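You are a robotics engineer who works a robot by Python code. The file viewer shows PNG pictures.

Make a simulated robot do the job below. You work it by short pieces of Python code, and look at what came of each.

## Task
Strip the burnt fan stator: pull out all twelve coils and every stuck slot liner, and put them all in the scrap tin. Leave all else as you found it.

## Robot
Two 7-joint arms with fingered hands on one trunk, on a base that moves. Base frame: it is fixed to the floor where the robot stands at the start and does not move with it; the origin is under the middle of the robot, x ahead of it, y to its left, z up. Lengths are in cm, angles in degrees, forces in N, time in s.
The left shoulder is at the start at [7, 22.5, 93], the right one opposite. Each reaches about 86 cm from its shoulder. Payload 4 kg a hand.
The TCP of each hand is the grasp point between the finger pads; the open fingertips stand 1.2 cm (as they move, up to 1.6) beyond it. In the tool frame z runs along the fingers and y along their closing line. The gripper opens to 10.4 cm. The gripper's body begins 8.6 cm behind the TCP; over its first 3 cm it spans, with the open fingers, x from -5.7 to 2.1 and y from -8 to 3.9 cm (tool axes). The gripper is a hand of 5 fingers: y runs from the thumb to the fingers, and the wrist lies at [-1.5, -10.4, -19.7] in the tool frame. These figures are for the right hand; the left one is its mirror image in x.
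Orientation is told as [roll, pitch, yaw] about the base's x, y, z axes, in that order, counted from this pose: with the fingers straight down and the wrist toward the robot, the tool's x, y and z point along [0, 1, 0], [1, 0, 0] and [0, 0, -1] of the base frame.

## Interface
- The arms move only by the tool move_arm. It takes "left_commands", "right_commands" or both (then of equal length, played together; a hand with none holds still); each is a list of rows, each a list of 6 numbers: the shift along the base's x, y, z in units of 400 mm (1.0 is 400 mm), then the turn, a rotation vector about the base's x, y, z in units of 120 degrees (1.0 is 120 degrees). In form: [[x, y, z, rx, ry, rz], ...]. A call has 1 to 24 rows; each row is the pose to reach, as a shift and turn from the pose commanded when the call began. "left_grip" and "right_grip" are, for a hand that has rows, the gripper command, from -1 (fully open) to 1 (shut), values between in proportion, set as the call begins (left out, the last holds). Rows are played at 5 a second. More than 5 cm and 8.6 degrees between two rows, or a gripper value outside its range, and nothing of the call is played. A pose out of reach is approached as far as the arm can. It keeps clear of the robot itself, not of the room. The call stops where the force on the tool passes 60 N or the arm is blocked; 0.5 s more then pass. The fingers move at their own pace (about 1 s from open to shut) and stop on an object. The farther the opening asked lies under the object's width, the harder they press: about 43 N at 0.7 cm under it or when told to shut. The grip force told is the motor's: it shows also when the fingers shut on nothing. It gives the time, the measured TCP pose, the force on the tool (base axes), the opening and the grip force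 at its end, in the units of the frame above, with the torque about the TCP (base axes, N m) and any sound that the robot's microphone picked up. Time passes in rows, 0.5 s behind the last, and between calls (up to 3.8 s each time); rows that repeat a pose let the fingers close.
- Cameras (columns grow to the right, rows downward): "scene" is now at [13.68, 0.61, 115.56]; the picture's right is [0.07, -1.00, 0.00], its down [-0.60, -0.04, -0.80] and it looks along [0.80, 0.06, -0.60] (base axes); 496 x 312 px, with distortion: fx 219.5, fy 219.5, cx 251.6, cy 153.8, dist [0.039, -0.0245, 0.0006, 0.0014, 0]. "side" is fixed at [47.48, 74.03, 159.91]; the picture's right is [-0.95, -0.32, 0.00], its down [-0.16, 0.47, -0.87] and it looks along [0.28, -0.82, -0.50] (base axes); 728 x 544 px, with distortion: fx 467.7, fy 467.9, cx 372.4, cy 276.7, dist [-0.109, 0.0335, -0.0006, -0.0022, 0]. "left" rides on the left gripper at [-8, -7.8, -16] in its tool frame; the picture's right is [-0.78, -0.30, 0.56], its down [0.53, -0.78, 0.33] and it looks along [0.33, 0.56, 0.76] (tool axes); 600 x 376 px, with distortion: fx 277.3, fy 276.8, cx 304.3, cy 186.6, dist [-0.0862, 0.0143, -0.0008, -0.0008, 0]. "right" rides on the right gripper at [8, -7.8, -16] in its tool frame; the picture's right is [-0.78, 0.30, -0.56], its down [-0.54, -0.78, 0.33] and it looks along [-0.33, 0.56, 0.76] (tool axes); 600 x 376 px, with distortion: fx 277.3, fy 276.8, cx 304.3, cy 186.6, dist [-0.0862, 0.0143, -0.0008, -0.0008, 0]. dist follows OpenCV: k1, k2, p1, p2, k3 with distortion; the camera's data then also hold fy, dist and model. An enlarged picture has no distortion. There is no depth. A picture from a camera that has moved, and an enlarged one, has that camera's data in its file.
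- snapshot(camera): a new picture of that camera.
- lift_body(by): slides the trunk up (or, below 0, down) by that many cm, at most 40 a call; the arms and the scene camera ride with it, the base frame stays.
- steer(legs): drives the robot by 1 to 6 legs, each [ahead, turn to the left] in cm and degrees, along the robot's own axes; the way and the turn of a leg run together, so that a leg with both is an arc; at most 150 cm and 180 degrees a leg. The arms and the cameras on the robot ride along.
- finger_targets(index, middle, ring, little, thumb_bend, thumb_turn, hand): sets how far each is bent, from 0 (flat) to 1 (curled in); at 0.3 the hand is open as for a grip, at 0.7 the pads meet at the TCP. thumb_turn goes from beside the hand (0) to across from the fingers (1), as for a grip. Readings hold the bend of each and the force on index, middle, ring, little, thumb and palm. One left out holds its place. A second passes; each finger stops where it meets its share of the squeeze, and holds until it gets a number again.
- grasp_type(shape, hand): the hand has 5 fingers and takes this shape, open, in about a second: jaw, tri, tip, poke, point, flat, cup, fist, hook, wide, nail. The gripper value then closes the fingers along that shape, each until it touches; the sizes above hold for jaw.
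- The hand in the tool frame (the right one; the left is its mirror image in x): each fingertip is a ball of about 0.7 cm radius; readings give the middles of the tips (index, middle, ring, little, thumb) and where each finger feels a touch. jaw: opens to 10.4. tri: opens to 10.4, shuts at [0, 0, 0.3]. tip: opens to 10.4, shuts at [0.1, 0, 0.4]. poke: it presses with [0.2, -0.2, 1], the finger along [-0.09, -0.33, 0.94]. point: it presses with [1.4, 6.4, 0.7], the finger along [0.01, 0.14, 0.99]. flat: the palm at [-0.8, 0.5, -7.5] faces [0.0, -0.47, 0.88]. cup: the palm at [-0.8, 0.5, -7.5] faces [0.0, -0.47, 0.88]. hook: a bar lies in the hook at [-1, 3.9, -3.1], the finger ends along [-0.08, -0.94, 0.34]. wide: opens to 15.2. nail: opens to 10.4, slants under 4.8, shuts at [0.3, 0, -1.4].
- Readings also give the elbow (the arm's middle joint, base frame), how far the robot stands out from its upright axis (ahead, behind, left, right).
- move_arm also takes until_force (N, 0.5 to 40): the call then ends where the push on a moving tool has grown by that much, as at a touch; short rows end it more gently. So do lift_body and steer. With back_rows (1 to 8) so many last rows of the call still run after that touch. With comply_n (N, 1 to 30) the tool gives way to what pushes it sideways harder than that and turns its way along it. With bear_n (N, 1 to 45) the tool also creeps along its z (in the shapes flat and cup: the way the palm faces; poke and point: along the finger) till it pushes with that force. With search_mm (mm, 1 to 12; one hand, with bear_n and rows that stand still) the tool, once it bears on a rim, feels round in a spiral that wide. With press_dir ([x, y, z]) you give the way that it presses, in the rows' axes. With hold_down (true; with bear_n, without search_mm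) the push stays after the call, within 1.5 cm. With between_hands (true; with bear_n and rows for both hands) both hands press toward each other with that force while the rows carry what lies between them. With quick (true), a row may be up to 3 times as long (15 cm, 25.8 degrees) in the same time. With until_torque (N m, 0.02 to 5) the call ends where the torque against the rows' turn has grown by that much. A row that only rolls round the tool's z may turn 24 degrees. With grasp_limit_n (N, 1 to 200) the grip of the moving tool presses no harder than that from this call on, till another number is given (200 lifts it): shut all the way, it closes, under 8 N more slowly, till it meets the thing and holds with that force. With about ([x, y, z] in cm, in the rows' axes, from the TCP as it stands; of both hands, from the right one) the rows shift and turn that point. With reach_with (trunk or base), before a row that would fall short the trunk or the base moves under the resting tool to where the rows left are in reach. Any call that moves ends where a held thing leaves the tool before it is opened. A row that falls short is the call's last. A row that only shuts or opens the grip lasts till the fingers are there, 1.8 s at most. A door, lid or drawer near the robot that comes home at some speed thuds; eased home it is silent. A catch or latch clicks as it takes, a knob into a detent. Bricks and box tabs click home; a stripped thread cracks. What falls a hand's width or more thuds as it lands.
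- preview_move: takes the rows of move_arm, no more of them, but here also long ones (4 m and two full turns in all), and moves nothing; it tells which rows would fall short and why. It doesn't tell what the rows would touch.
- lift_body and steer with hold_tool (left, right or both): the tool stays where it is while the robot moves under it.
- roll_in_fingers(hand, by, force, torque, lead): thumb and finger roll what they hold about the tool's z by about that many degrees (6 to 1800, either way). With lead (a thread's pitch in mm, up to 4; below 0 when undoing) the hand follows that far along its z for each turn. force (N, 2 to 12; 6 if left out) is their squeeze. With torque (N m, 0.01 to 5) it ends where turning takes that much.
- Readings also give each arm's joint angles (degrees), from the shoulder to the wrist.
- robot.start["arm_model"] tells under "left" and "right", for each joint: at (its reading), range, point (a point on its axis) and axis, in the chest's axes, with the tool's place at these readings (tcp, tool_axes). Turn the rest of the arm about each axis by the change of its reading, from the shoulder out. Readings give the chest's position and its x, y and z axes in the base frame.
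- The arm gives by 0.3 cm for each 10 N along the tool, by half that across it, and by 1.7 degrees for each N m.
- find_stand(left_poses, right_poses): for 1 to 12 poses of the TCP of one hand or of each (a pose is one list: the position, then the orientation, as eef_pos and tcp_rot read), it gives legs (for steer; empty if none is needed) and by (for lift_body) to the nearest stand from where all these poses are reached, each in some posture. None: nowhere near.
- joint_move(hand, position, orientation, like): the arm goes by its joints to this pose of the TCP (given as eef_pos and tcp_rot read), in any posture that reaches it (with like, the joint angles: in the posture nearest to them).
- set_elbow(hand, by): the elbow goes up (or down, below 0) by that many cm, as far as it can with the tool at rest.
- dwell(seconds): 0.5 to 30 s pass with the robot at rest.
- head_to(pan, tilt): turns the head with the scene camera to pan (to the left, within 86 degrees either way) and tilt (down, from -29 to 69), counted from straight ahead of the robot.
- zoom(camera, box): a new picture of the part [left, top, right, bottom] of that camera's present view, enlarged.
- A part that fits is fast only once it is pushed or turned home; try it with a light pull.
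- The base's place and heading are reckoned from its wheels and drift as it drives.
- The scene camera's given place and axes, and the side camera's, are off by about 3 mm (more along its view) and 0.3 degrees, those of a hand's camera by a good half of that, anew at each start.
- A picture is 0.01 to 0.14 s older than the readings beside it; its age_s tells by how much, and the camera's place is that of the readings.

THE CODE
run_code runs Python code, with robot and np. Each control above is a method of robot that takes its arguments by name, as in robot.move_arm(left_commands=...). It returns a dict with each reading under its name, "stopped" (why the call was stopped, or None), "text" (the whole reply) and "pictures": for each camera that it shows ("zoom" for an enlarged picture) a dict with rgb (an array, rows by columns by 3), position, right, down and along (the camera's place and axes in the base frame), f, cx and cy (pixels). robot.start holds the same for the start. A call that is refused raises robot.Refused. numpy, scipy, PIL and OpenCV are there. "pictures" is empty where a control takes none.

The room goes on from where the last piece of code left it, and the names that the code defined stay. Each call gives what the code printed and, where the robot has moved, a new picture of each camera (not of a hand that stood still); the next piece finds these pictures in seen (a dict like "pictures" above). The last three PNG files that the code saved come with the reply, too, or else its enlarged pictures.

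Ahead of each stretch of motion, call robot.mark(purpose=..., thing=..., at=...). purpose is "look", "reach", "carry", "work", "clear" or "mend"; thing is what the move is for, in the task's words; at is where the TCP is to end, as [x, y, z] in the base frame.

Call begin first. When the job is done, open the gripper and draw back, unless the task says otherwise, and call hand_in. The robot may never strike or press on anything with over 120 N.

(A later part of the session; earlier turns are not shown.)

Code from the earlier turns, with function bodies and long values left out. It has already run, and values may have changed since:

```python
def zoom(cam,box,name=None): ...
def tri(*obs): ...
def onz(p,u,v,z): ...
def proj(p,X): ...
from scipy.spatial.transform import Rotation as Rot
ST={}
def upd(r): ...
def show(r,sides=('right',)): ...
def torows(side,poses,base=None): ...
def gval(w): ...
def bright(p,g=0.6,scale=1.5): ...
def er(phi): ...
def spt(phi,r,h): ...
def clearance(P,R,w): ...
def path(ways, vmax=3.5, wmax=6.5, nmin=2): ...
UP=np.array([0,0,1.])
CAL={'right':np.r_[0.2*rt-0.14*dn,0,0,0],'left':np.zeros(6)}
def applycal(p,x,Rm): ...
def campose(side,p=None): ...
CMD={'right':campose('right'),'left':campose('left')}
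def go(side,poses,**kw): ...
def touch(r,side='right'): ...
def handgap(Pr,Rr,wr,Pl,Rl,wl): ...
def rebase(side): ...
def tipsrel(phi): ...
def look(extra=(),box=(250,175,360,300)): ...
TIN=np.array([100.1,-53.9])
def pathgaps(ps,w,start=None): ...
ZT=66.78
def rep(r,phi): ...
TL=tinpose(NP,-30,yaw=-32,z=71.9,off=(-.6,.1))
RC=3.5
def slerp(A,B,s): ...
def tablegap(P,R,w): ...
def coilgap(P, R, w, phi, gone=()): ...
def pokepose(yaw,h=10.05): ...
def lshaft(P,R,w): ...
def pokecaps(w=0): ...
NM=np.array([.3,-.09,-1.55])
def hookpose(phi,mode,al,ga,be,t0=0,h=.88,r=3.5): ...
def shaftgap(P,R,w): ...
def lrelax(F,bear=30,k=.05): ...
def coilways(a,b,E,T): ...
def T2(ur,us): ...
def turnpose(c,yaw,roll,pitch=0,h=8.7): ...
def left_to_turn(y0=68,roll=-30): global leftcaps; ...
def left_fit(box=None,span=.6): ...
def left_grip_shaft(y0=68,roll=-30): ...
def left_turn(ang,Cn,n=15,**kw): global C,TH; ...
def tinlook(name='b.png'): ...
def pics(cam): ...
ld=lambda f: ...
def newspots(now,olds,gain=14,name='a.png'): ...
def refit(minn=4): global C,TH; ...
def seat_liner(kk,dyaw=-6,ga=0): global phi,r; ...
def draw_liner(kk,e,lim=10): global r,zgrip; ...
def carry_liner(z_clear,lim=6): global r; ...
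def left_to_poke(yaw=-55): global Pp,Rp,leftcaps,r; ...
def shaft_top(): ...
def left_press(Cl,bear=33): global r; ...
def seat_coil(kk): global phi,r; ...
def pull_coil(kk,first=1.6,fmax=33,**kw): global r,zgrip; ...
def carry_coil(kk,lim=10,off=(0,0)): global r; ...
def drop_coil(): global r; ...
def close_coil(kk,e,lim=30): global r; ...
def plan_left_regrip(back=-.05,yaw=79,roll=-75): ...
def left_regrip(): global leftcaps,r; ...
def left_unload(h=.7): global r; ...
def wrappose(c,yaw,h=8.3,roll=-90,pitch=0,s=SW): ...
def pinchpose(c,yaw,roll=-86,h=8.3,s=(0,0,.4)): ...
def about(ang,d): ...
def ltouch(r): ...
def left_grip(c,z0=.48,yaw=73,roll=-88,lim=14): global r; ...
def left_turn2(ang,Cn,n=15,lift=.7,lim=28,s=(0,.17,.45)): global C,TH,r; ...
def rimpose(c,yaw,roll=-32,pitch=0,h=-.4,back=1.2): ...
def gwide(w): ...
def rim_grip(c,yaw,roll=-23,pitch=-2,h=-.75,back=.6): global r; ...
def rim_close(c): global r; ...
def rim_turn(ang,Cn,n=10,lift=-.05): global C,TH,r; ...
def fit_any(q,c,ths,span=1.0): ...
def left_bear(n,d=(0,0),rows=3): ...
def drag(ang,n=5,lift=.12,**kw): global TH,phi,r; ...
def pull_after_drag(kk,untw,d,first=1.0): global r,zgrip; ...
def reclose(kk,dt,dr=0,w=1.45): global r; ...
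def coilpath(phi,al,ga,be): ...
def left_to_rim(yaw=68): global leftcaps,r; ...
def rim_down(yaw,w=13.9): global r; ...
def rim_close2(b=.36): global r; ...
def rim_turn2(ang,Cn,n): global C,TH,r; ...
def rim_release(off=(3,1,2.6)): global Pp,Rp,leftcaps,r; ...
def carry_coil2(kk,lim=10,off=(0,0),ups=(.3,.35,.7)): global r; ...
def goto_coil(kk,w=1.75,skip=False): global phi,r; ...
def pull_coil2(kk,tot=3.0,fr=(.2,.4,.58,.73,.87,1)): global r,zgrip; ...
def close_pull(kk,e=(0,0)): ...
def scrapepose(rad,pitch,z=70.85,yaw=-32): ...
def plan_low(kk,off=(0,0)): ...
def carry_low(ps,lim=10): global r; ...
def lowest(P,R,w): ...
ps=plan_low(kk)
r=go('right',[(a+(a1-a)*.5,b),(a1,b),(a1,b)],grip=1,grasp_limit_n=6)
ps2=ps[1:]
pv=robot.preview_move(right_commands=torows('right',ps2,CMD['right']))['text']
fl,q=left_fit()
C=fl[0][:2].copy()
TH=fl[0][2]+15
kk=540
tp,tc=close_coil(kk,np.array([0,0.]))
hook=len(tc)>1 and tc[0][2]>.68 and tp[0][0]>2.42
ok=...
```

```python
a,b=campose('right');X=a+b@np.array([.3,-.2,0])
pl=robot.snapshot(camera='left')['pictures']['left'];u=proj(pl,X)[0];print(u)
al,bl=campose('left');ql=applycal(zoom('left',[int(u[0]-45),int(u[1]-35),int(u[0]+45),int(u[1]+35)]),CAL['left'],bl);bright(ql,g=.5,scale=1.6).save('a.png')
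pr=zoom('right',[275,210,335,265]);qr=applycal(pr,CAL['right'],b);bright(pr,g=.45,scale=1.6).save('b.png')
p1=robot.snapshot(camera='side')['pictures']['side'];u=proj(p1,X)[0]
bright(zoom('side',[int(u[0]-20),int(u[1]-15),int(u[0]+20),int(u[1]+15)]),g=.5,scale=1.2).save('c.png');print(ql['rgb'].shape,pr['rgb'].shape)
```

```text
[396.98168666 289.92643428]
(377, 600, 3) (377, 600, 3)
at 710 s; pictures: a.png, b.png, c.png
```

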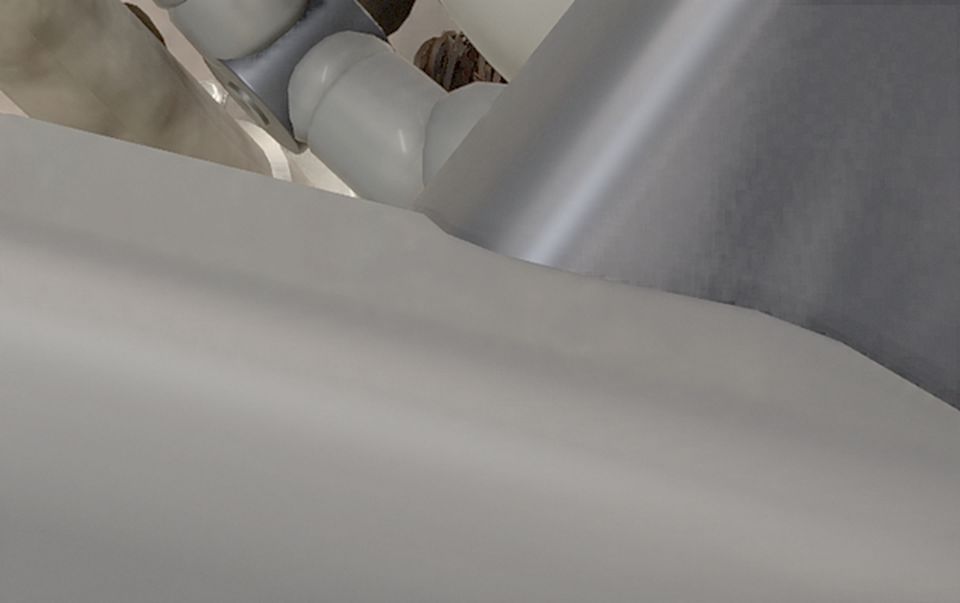

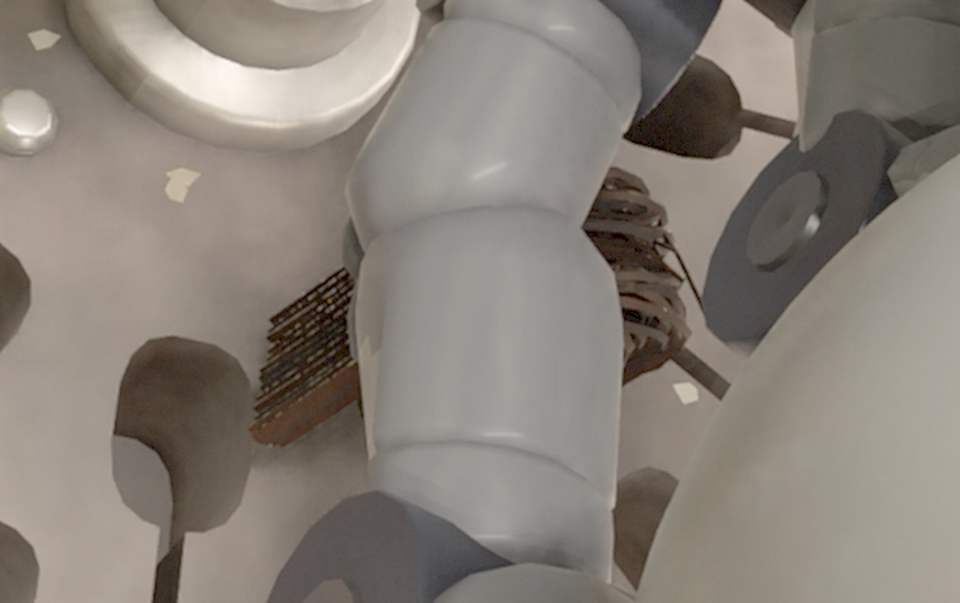

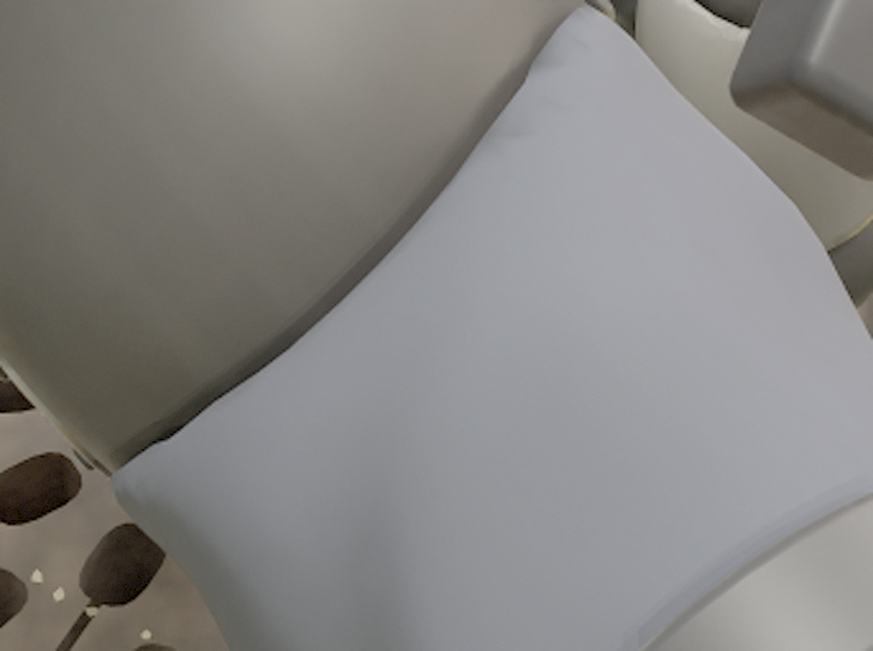

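```python
phi=TH+kk
def rl(X): d=np.array(X)-np.r_[C,ZT];return [round(float(d@er(phi)),2),round(float(d@er(phi+90)),2),round(float(d[2]),2)]
for z in (0,.3,.6): print('leg end',z,rl(onz(qr,255/1.6,432/1.6,ZT+z)),rl(onz(qr,272/1.6,320/1.6,ZT+z)),rl(onz(qr,275/1.6,446/1.6,ZT+z)))
X,e_=tri((qr,622/1.6,175/1.6),(ql,430/1.6,42/1.6));print('arch',rl(X),e_)
X,e_=tri((qr,655/1.6,240/1.6),(ql,462/1.6,35/1.6));print('arch',rl(X),e_)
print(tipsrel(phi))
p0=robot.snapshot(camera='scene')['pictures']['scene'];u=proj(p0,spt(phi+15,3.5,0))[0]
ps_=zoom('scene',[int(u[0]-8),int(u[1]-6),int(u[0]+8),int(u[1]+5)]);bright(ps_,g=.45,scale=1.6).save('a.png')
```

```text
leg end 0 [3.44, -0.4, 0.0] [2.63, -0.14, 0.0] [3.54, -0.27, 0.0]
leg end 0.3 [3.55, -0.52, 0.3] [2.76, -0.27, 0.3] [3.65, -0.4, 0.3]
leg end 0.6 [3.65, -0.64, 0.6] [2.88, -0.39, 0.6] [3.76, -0.52, 0.6]
arch [2.27, 1.95, 1.6] [0.03, 0.03]
arch [3.17, 1.47, 2.68] [0.09, 0.09]
[[3.16, -0.28, 3.39], [4.0, -0.24, 3.31]]
at 710 s; pictures: a.png
```

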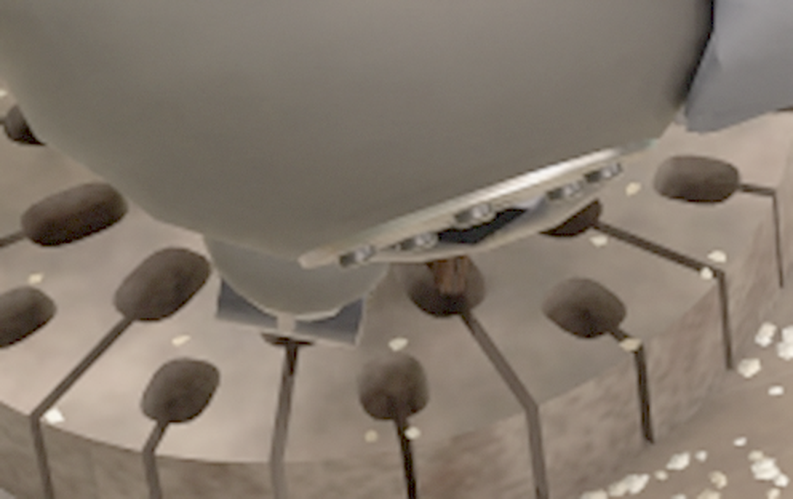

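```python
a,b=rebase('right');CMD['left']=campose('left')
Gc=np.r_[C,ZT]+er(phi)*3.12+er(phi+90)*1.02+UP*1.8
Rg=Rot.from_euler('z',9,degrees=True).as_matrix()@b;Pg=Gc-Rg@NM
Rh=slerp(b,Rg,.4)
P1=np.r_[C,ZT]+er(phi)*3.5+er(phi+90)*.1+UP*3.6-b@NM
P2=np.r_[C,ZT]+er(phi)*3.25+er(phi+90)*.85+UP*3.3-slerp(b,Rg,.7)@NM
ps=[(P1,b),(P1*.6+P2*.4,Rh),(P2,slerp(b,Rg,.7)),((P2+Pg)/2+er(phi+90)*.1,Rg),(Pg,Rg)]
print([ (round(clearance(p_,t_,2.0)[0],2),handgap(p_,t_,2.0,*CMD['left'],1)) for p_,t_ in ps])
pv=robot.preview_move(right_commands=torows('right',ps,CMD['right']))['text'];print(pv[:60])
```

```text
[(np.float64(0.1), 0.95), (np.float64(0.14), 0.99), (np.float64(0.38), 1.18), (np.float64(0.42), 1.3), (np.float64(0.37), 1.47)]
every row is in reach
right fingertips at the last pose, as
at 710 s; pictures: scene, side
```

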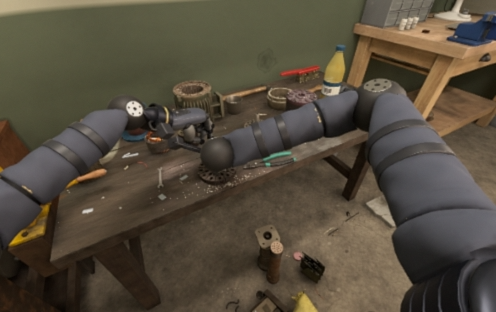

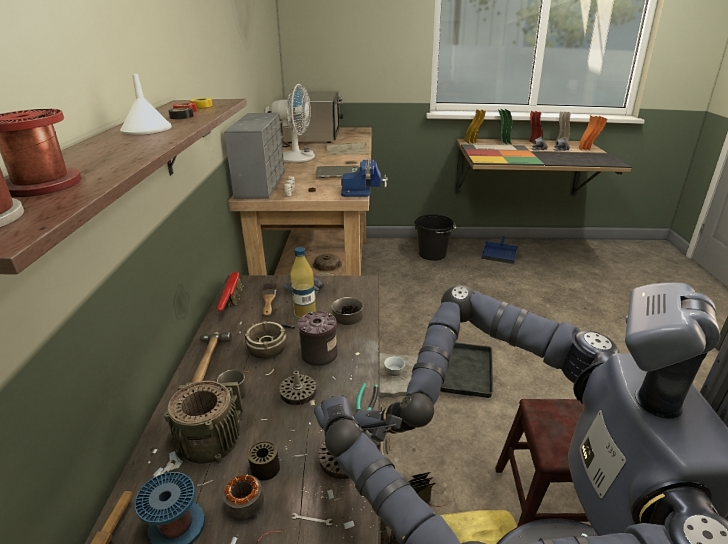

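```python
robot.mark(purpose='mend',thing='coil',at=list(Pg))
r=go('right',[(a+UP*.15,b)]+ps[:3],grip=gval(2.1));rep(r,phi);print(r['right_finger forces'],r['left_wrist_force'])
look([Gc],box=(235,170,365,300))
a,b=campose('right');pr=zoom('right',[265,205,335,275]);qr2=applycal(pr,CAL['right'],b);bright(pr,g=.45,scale=1.6).save('b.png')
```

```text
t 710.9 tcp [76.12, 2.32, 68.39] F(r,t,z) [-0.6, 0.7, 0.7] w 2.43 gf 0.1 ff [2.1, 0.0] tips [[1.44, 1.68, 3.2], [5.04, 0.19, 2.8]] touch [[1.2, 2.16, 2.51]] [] 
[2.1, 0.0, 0.0, 0.1, 0.0, 0.0] [3.4, -2.7, 32.4]
at 711 s; pictures: scene, right, side, a.png, b.png
```

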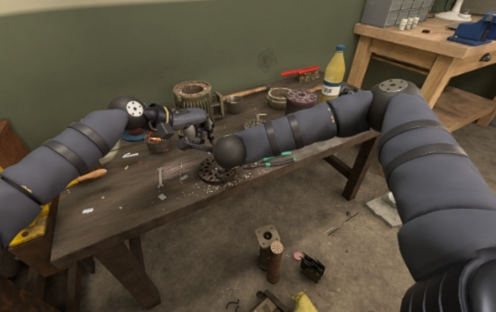

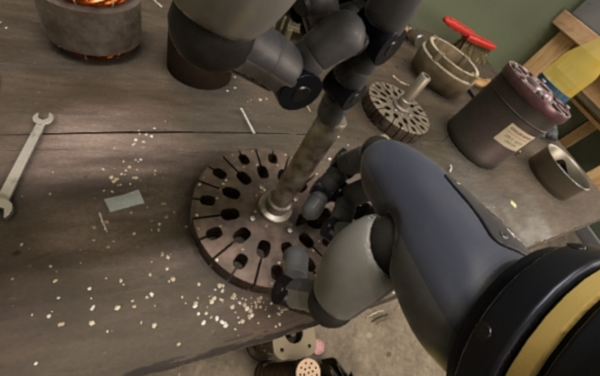

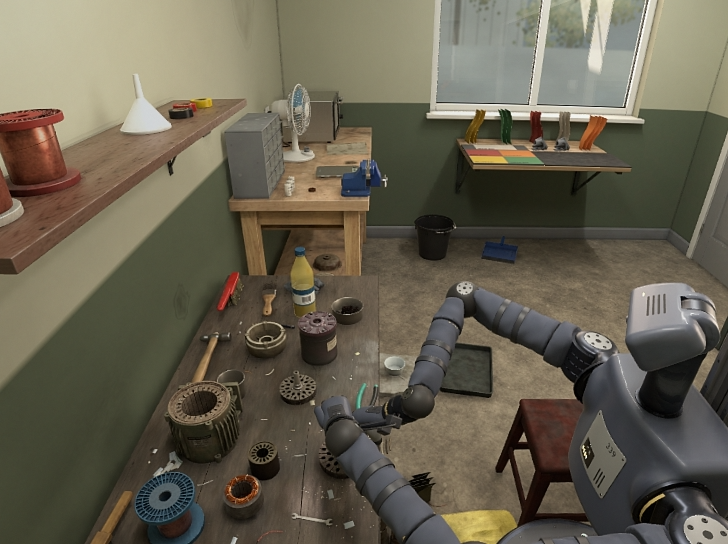

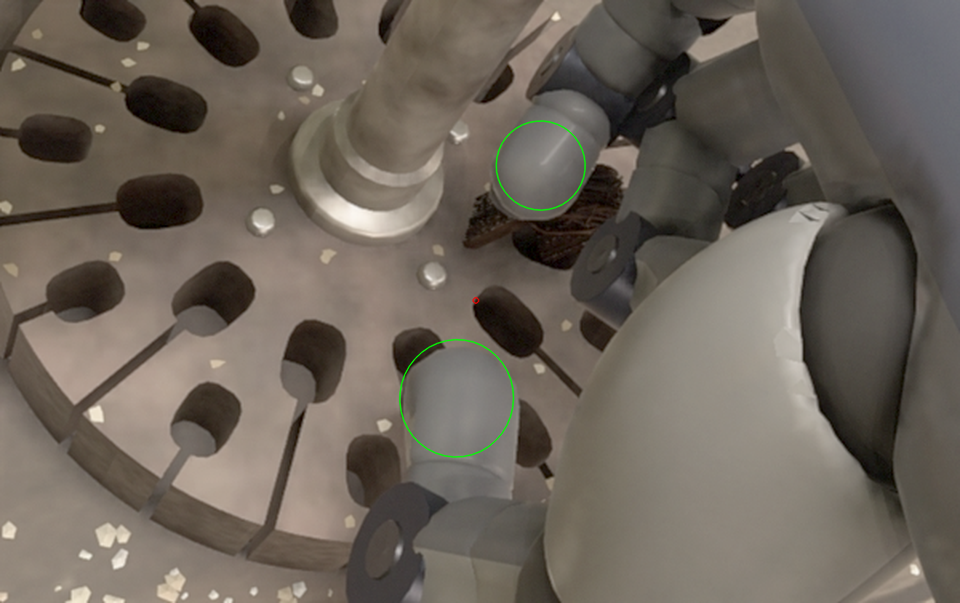

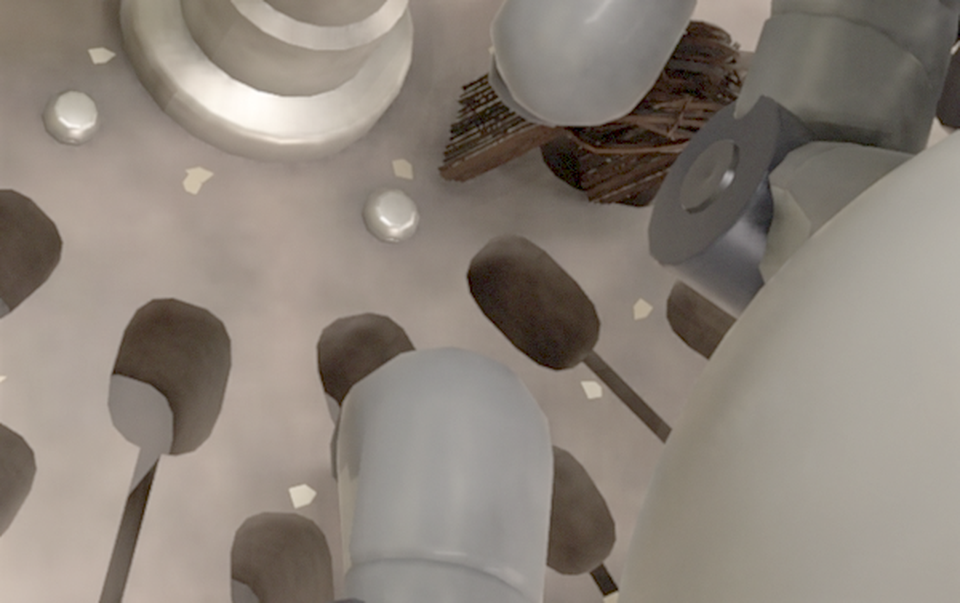

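```python
a,b=CMD['right'];print(handgap(a+UP*1.0,b,2.4,*CMD['left'],1),clearance(a+UP*1.,b,2.4))
robot.mark(purpose='carry',thing='coil',at=list(TL[0]))
d=UP*.9+er(phi+60)*.25
r=go('right',[(a+d*.4,b),(a+d,b)]);rep(r,phi);print(r['right_finger forces'],r['left_wrist_force'],touch(r))
a,b=campose('right');pr=zoom('right',[265,185,345,265]);qr3=applycal(pr,CAL['right'],b);bright(pr,g=.45,scale=1.6).save('b.png')
p0=robot.snapshot(camera='scene')['pictures']['scene'];u=proj(p0,spt(phi+50,2.5,2))[0]
ps_=zoom('scene',[int(u[0]-14),int(u[1]-10),int(u[0]+14),int(u[1]+9)]);bright(ps_,g=.45,scale=1.6).save('a.png')
```

```text
1.08 (np.float64(0.39074489012704294), np.float64(4.494782220268175))
t 712.2 tcp [75.99, 2.16, 69.39] F(r,t,z) [-1.1, -1.4, -0.9] w 2.13 gf 0.0 ff [1.6, 0.0] tips [[1.78, 1.52, 4.22], [5.05, 0.41, 3.93]] touch [[1.5, 2.07, 3.67]] [] 
[1.6, 0.0, 0.0, 0.1, 0.0, 0.1] [4.0, -3.1, 32.4] ['right_touch: [[-0.2, 2.05, -0.87], -, -, -, -]']
at 712 s; pictures: scene, right, side, b.png, a.png
```

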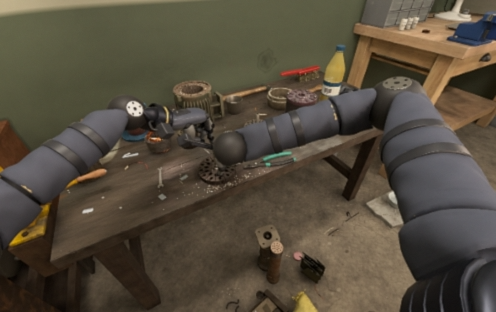

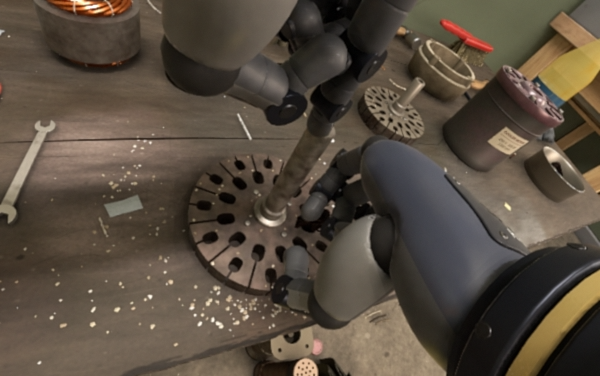

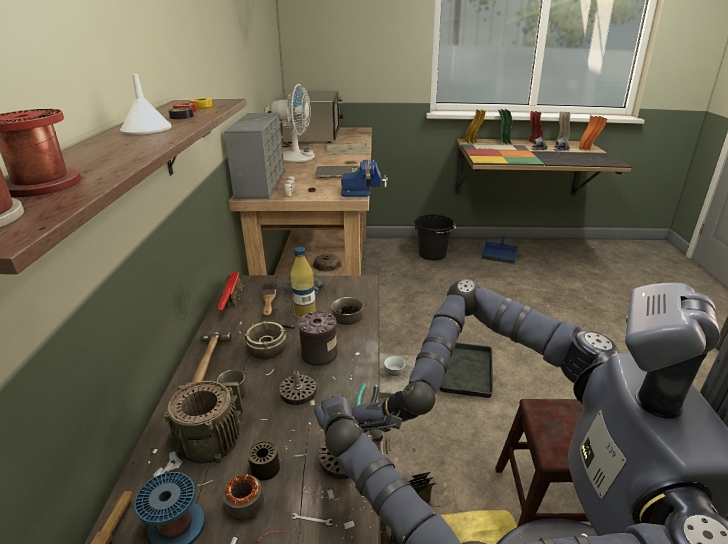

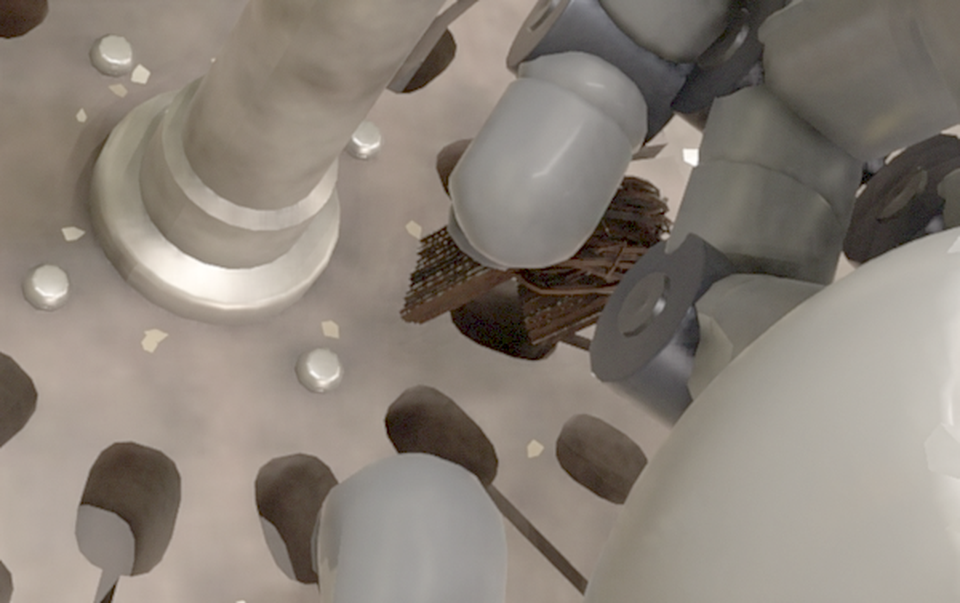

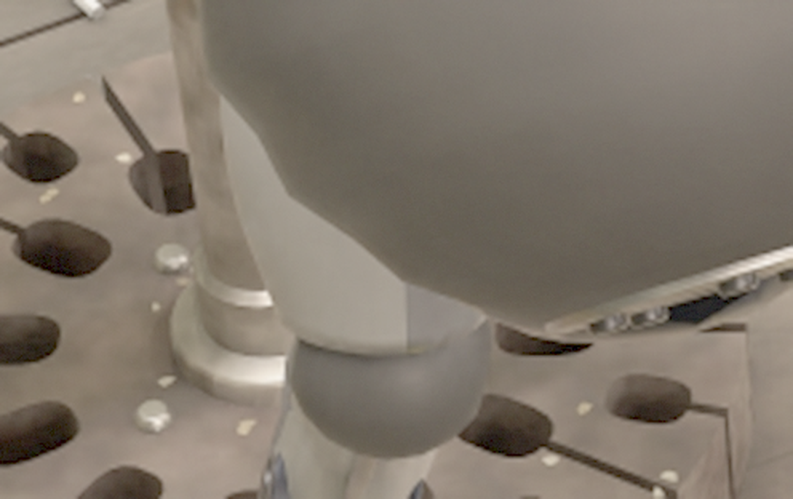

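```python
a,b=CMD['right'];CMD['left']=campose('left');E=er(phi+75);T=(TL[0]+[-.3,.2,0],TL[1])
ways=[(a,b),(a+E*2.2+UP*.5,b),(np.array([79.5,-6.5,70.8]),slerp(b,T[1],.12)),(np.array([87,-27,71.]),slerp(b,T[1],.55)),(np.array([91,-42,73.3]),slerp(b,T[1],.85)),(TL[0]+[-4.8,4.4,3.8],slerp(b,T[1],.95)),(TL[0]+[-1.4,1.1,2.2],T[1]),T]
ps=path(ways,vmax=3.5);g=pathgaps(ps,2.2);print(len(ps),g)
pv=robot.preview_move(right_commands=torows('right',ps,CMD['right']))['text'];print(pv[:150])
cl=[p_+t_@np.array([0,2,1.6]) for p_,t_ in ps];print([(round(float(np.hypot(*(c[:2]-TIN[:2]))),1),round(float(c[2]),1),round(float(np.hypot(c[0]-100.6,c[1]+30.6)),1)) for c in cl])
```

```text
19 {'motor': 2.7, 'bottle': 8.9, 'st2': 7.6, 'tin': 0.5, 'table': 4.0, 'shaft': 1.6, 'left': 2.1}
every row is in reach
right fingertips at the last pose, as now bent (base frame): [[100.0, -54.3, 73.3], [96.5, -53.5, 75.2], [95.0, -54.5, 75.7], [9
[(58.5, 68.5, 38.3), (56.4, 68.9, 36.3), (53.6, 69.3, 33.5), (50.3, 69.6, 30.2), (46.8, 69.7, 26.8), (42.9, 69.8, 23.2), (38.8, 69.9, 19.5), (34.5, 70.0, 15.9), (30.1, 70.1, 12.8), (25.8, 70.3, 10.7), (21.5, 70.9, 10.5), (17.4, 71.8, 11.9), (13.5, 72.6, 14.1), (9.8, 73.5, 16.6), (6.4, 74.4, 19.1), (3.5, 74.6, 21.3), (0.8, 73.9, 23.0), (1.1, 72.7, 24.2), (2.1, 70.9, 24.8)]
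at 712 s; pictures: scene, side
```

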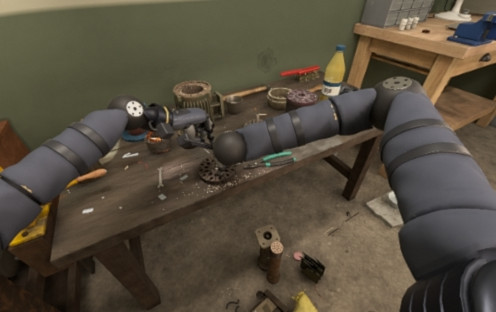

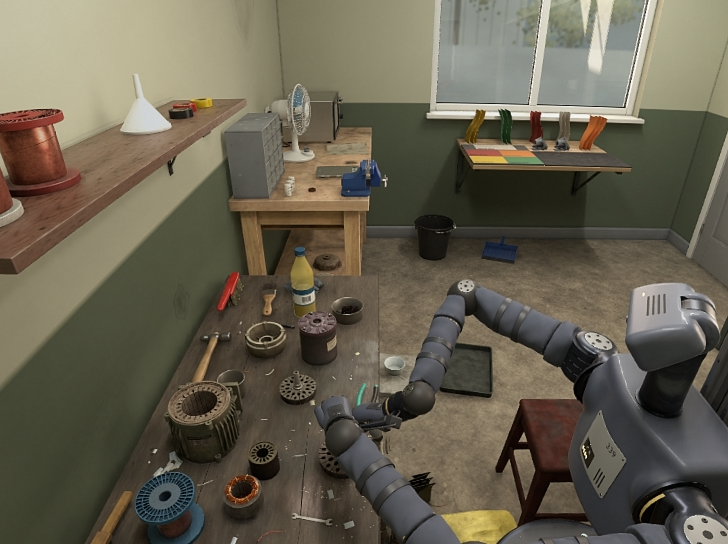

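```python
ps[-1]=(ps[-1][0]+[0,0,.25],ps[-1][1])
robot.mark(purpose='carry',thing='coil',at=list(ps[-1][0]))
r=go('right',ps);show(r);print(touch(r),r['right_fingertips'],r['right_bend'])
tinlook('a.png');bright(zoom('side',[326,278,368,322]),g=.6,scale=1.3).save('b.png')
```

```text
t 716.6 stopped None
  right [99.29, -53.92, 71.56] [0.1, -29.9, -32.1] F [-0.8, -0.4, -0.5] w 2.07 gf 0.1 ff [1.1, 0.1, 0.1, 0.0, 0.0, 0.0]
['right_touch: [[-0.15, 2.02, -0.83], -, -, -, -]'] [[0.14, 1.78, -1.37], [-0.89, -0.26, -4.65], [-2.44, -0.72, -5.46], [-3.7, -0.82, -6.27], [0.2, -1.81, -1.49]] [0.72, 0.93, 0.95, 0.96, 0.5, 1.0]
at 717 s; pictures: scene, right, side, a.png, b.png
```

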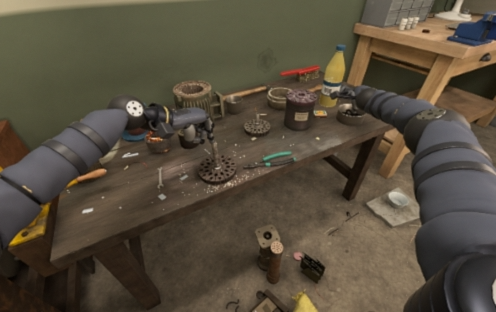

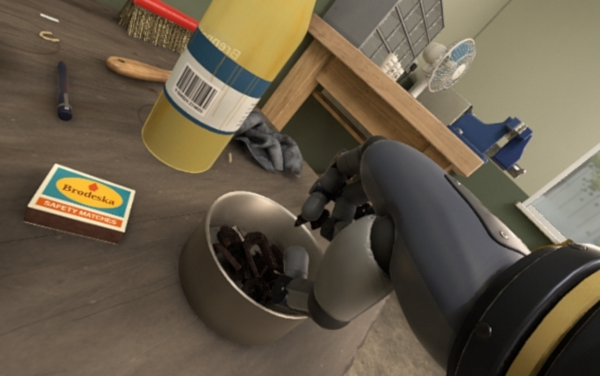

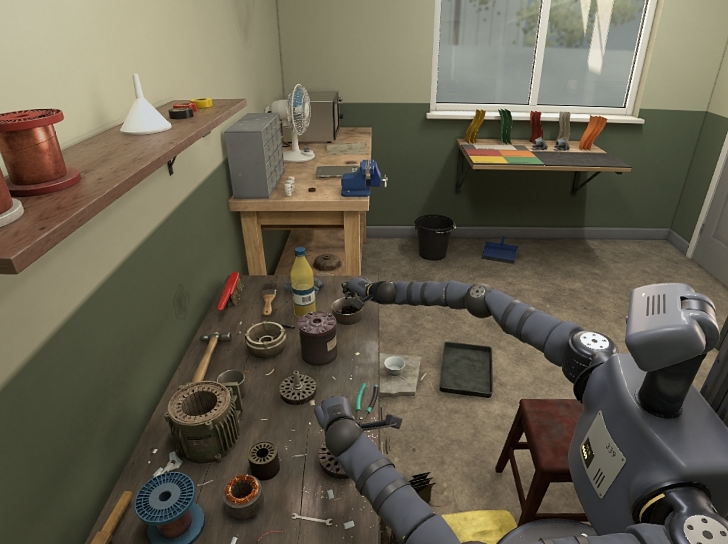

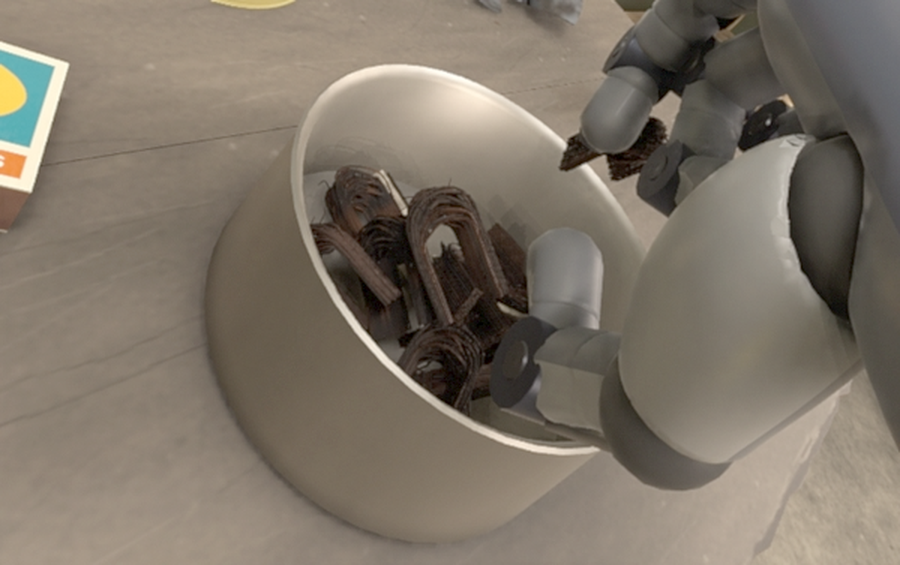

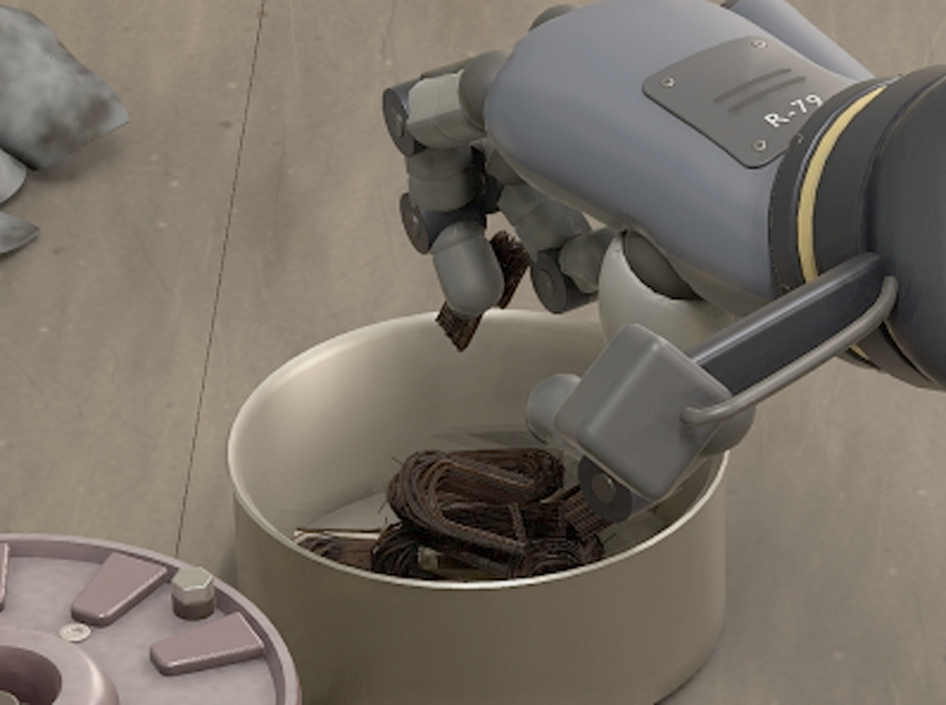

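```python
robot.mark(purpose='clear',thing='coil',at=list(CMD['right'][0]))
r=upd(robot.finger_targets(middle=.62,hand='right'));show(r);print(touch(r),r['right_fingertips'],r['right_bend'])
tinlook('a.png');bright(zoom('side',[326,278,368,322]),g=.6,scale=1.3).save('b.png')
```

```text
t 718.0 stopped None
  right [99.3, -53.92, 71.57] [0.1, -29.9, -32.1] F [-0.4, 0.0, 0.2] w 2.35 gf 0.1 ff [0.0, 0.1, 0.0, 0.1, 0.0, 0.1]
['left_mean force: [4.76, -3.29, 31.83]', 'right_mean force: [0.19, -0.01, -0.1]'] [[0.33, 1.98, -1.24], [-0.98, 0.31, -1.95], [-2.44, -0.72, -5.46], [-3.7, -0.82, -6.27], [0.14, -1.96, -1.53]] [0.71, 0.78, 0.95, 0.96, 0.5, 1.0]
at 718 s; pictures: scene, side, a.png, b.png
```

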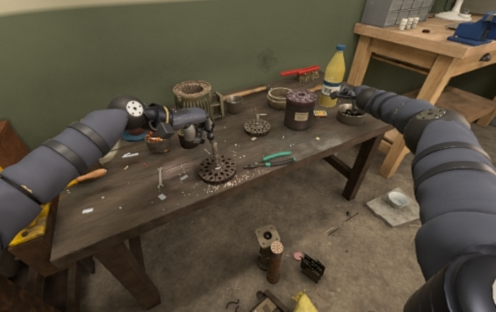

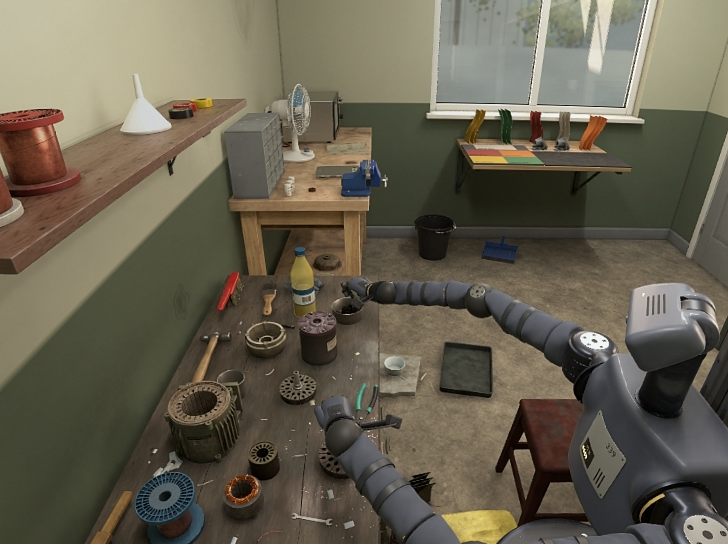

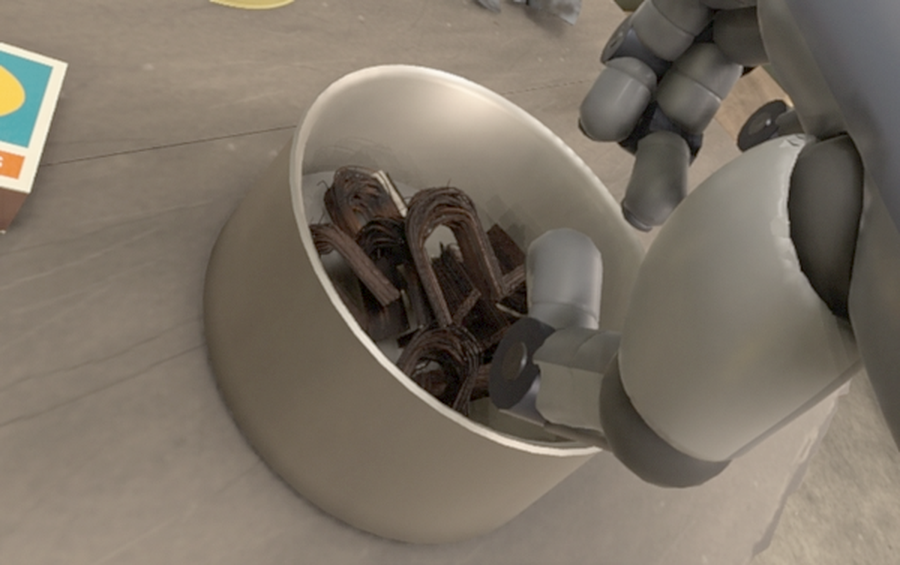

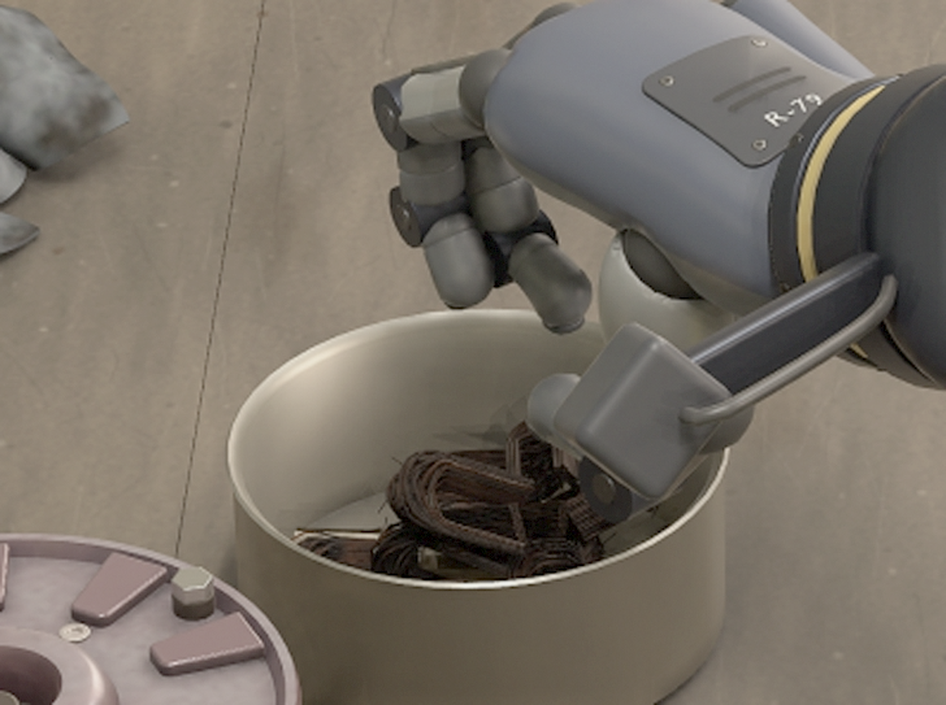

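```python
pl=robot.snapshot(camera='left')['pictures']['left'];u=proj(pl,spt(0,0,0))[0];print(u)
bright(zoom('left',[int(u[0]-75),int(u[1]-70),int(u[0]+85),int(u[1]+70)]),g=.5,scale=2).save('a.png')
p0=robot.snapshot(camera='scene')['pictures']['scene'];u=proj(p0,spt(0,0,0))[0]
bright(zoom('scene',[int(u[0]-22),int(u[1]-14),int(u[0]+22),int(u[1]+16)]),g=.5,scale=2.2).save('b.png')
```

```text
[371.37284244 289.80803431]
at 718 s; pictures: a.png, b.png
```

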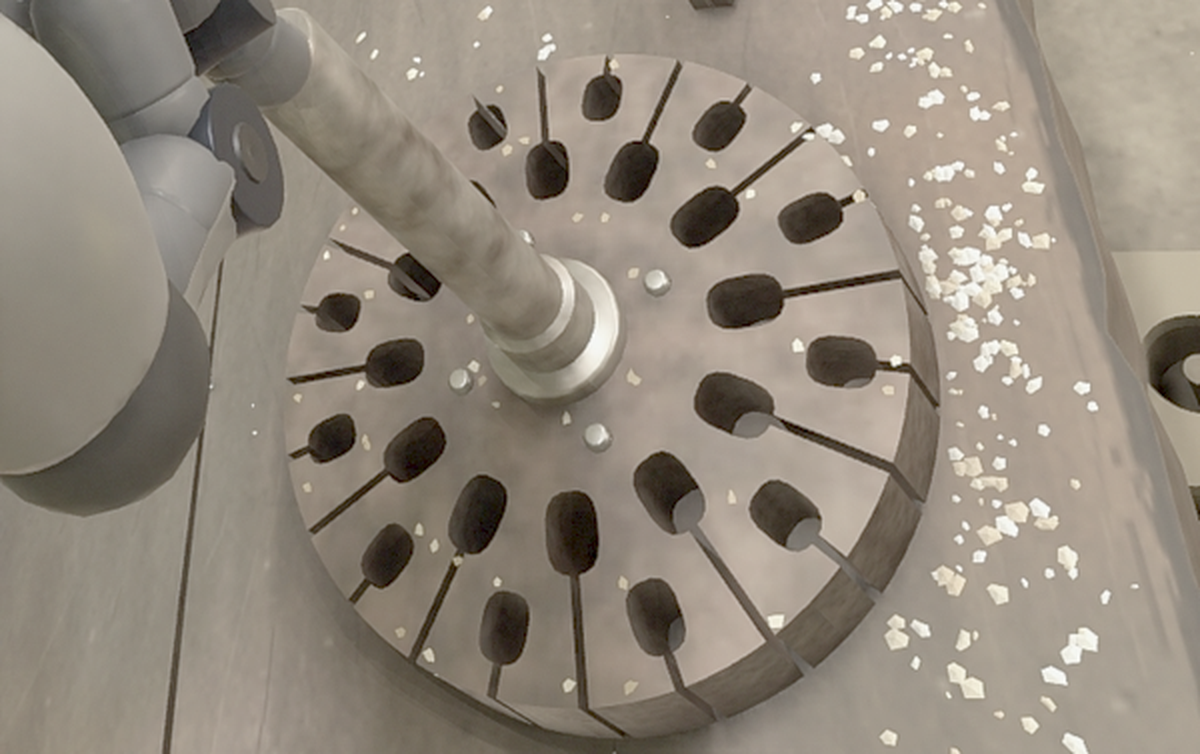

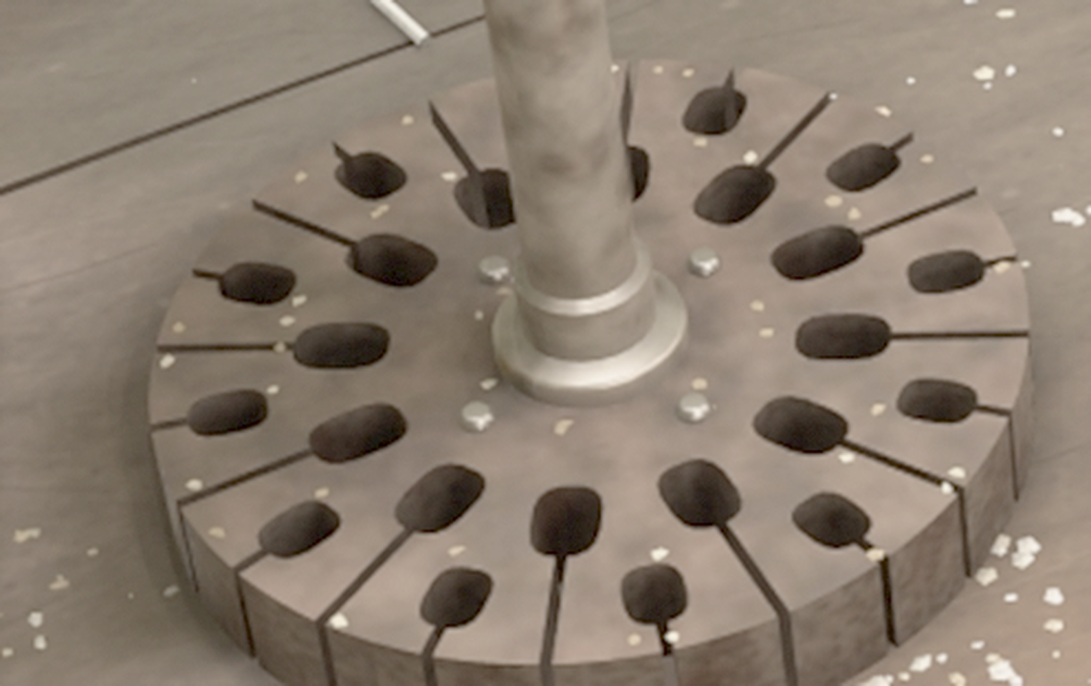

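```python
print({k:v for k,v in ST.items() if not k.startswith(('left','right'))})
pside=zoom('side',[360,320,660,544]);bright(pside,g=.7,scale=1.6).save('a.png')
pfl=zoom('scene',[200,170,440,312]);bright(pfl,g=.6,scale=2.2).save('b.png')
```

```text
{'stopped': None, 't': 718.0, 'trunk travel left (down, up)': [-42.3, 51.7], 'robot x, y, heading': [13.72, 2.0, 17.3], 'stands out': [68.8, 27.0, 30.8, 82.8], 'chest position': [13.48, 2.09, 92.62], 'chest axes': [[0.955, 0.2966, 0.0035], [-0.2967, 0.955, -0.0003], [-0.0034, -0.0007, 1.0]], 'head pan, tilt': [-28.0, 40.0], 'stops so far': 1, 'stopped in leg 1': "the robot was blocked (the scanner: something stands in the base's way); the commanded pose is now the measured one", 'stopped in row 5 (right hand)': "the force on the tool changed by as much as was asked; the commanded pose now lies on the row's line, as far along as the tool got", 'stopped in row 1 (right hand)': 'the held thing left the tool; the commanded pose is now the measured one', 'stopped in row 2 (right hand)': 'the held thing left the tool; the commanded pose is now the measured one', 'stopped in row 3 (right hand)': 'the held thing left the tool; the commanded pose is now the measured one', 'heard': 'pop', 'stopped in row 4 (right hand)': 'the held thing left the tool; the commanded pose is now the measured one', 'stopped in row 3 (left hand)': 'the held thing left the tool; the commanded pose is now the measured one', 'stopped in row 4 (left hand)': 'the held thing left the tool; the commanded pose is now the measured one', 'stopped in row 17 (left hand)': 'the held thing left the tool; the commanded pose is now the measured one', 'stopped in row 17 (right hand)': 'the held thing left the tool; the commanded pose is now the measured one', 'stopped in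 row 12 (left hand)': 'the held thing left the tool; the commanded pose is now the measured one', 'stopped in row 11 (left hand)': 'the held thing left the tool; the commanded pose is now the measured one', 'stopped in row 16 (right hand)': 'the held thing left the tool; the commanded pose is now the measured one', 'stopped in row 7 (right hand)': 'the held thing left the tool; the commanded pose is now the measured one'}
at 718 s; pictures: a.png, b.png
```

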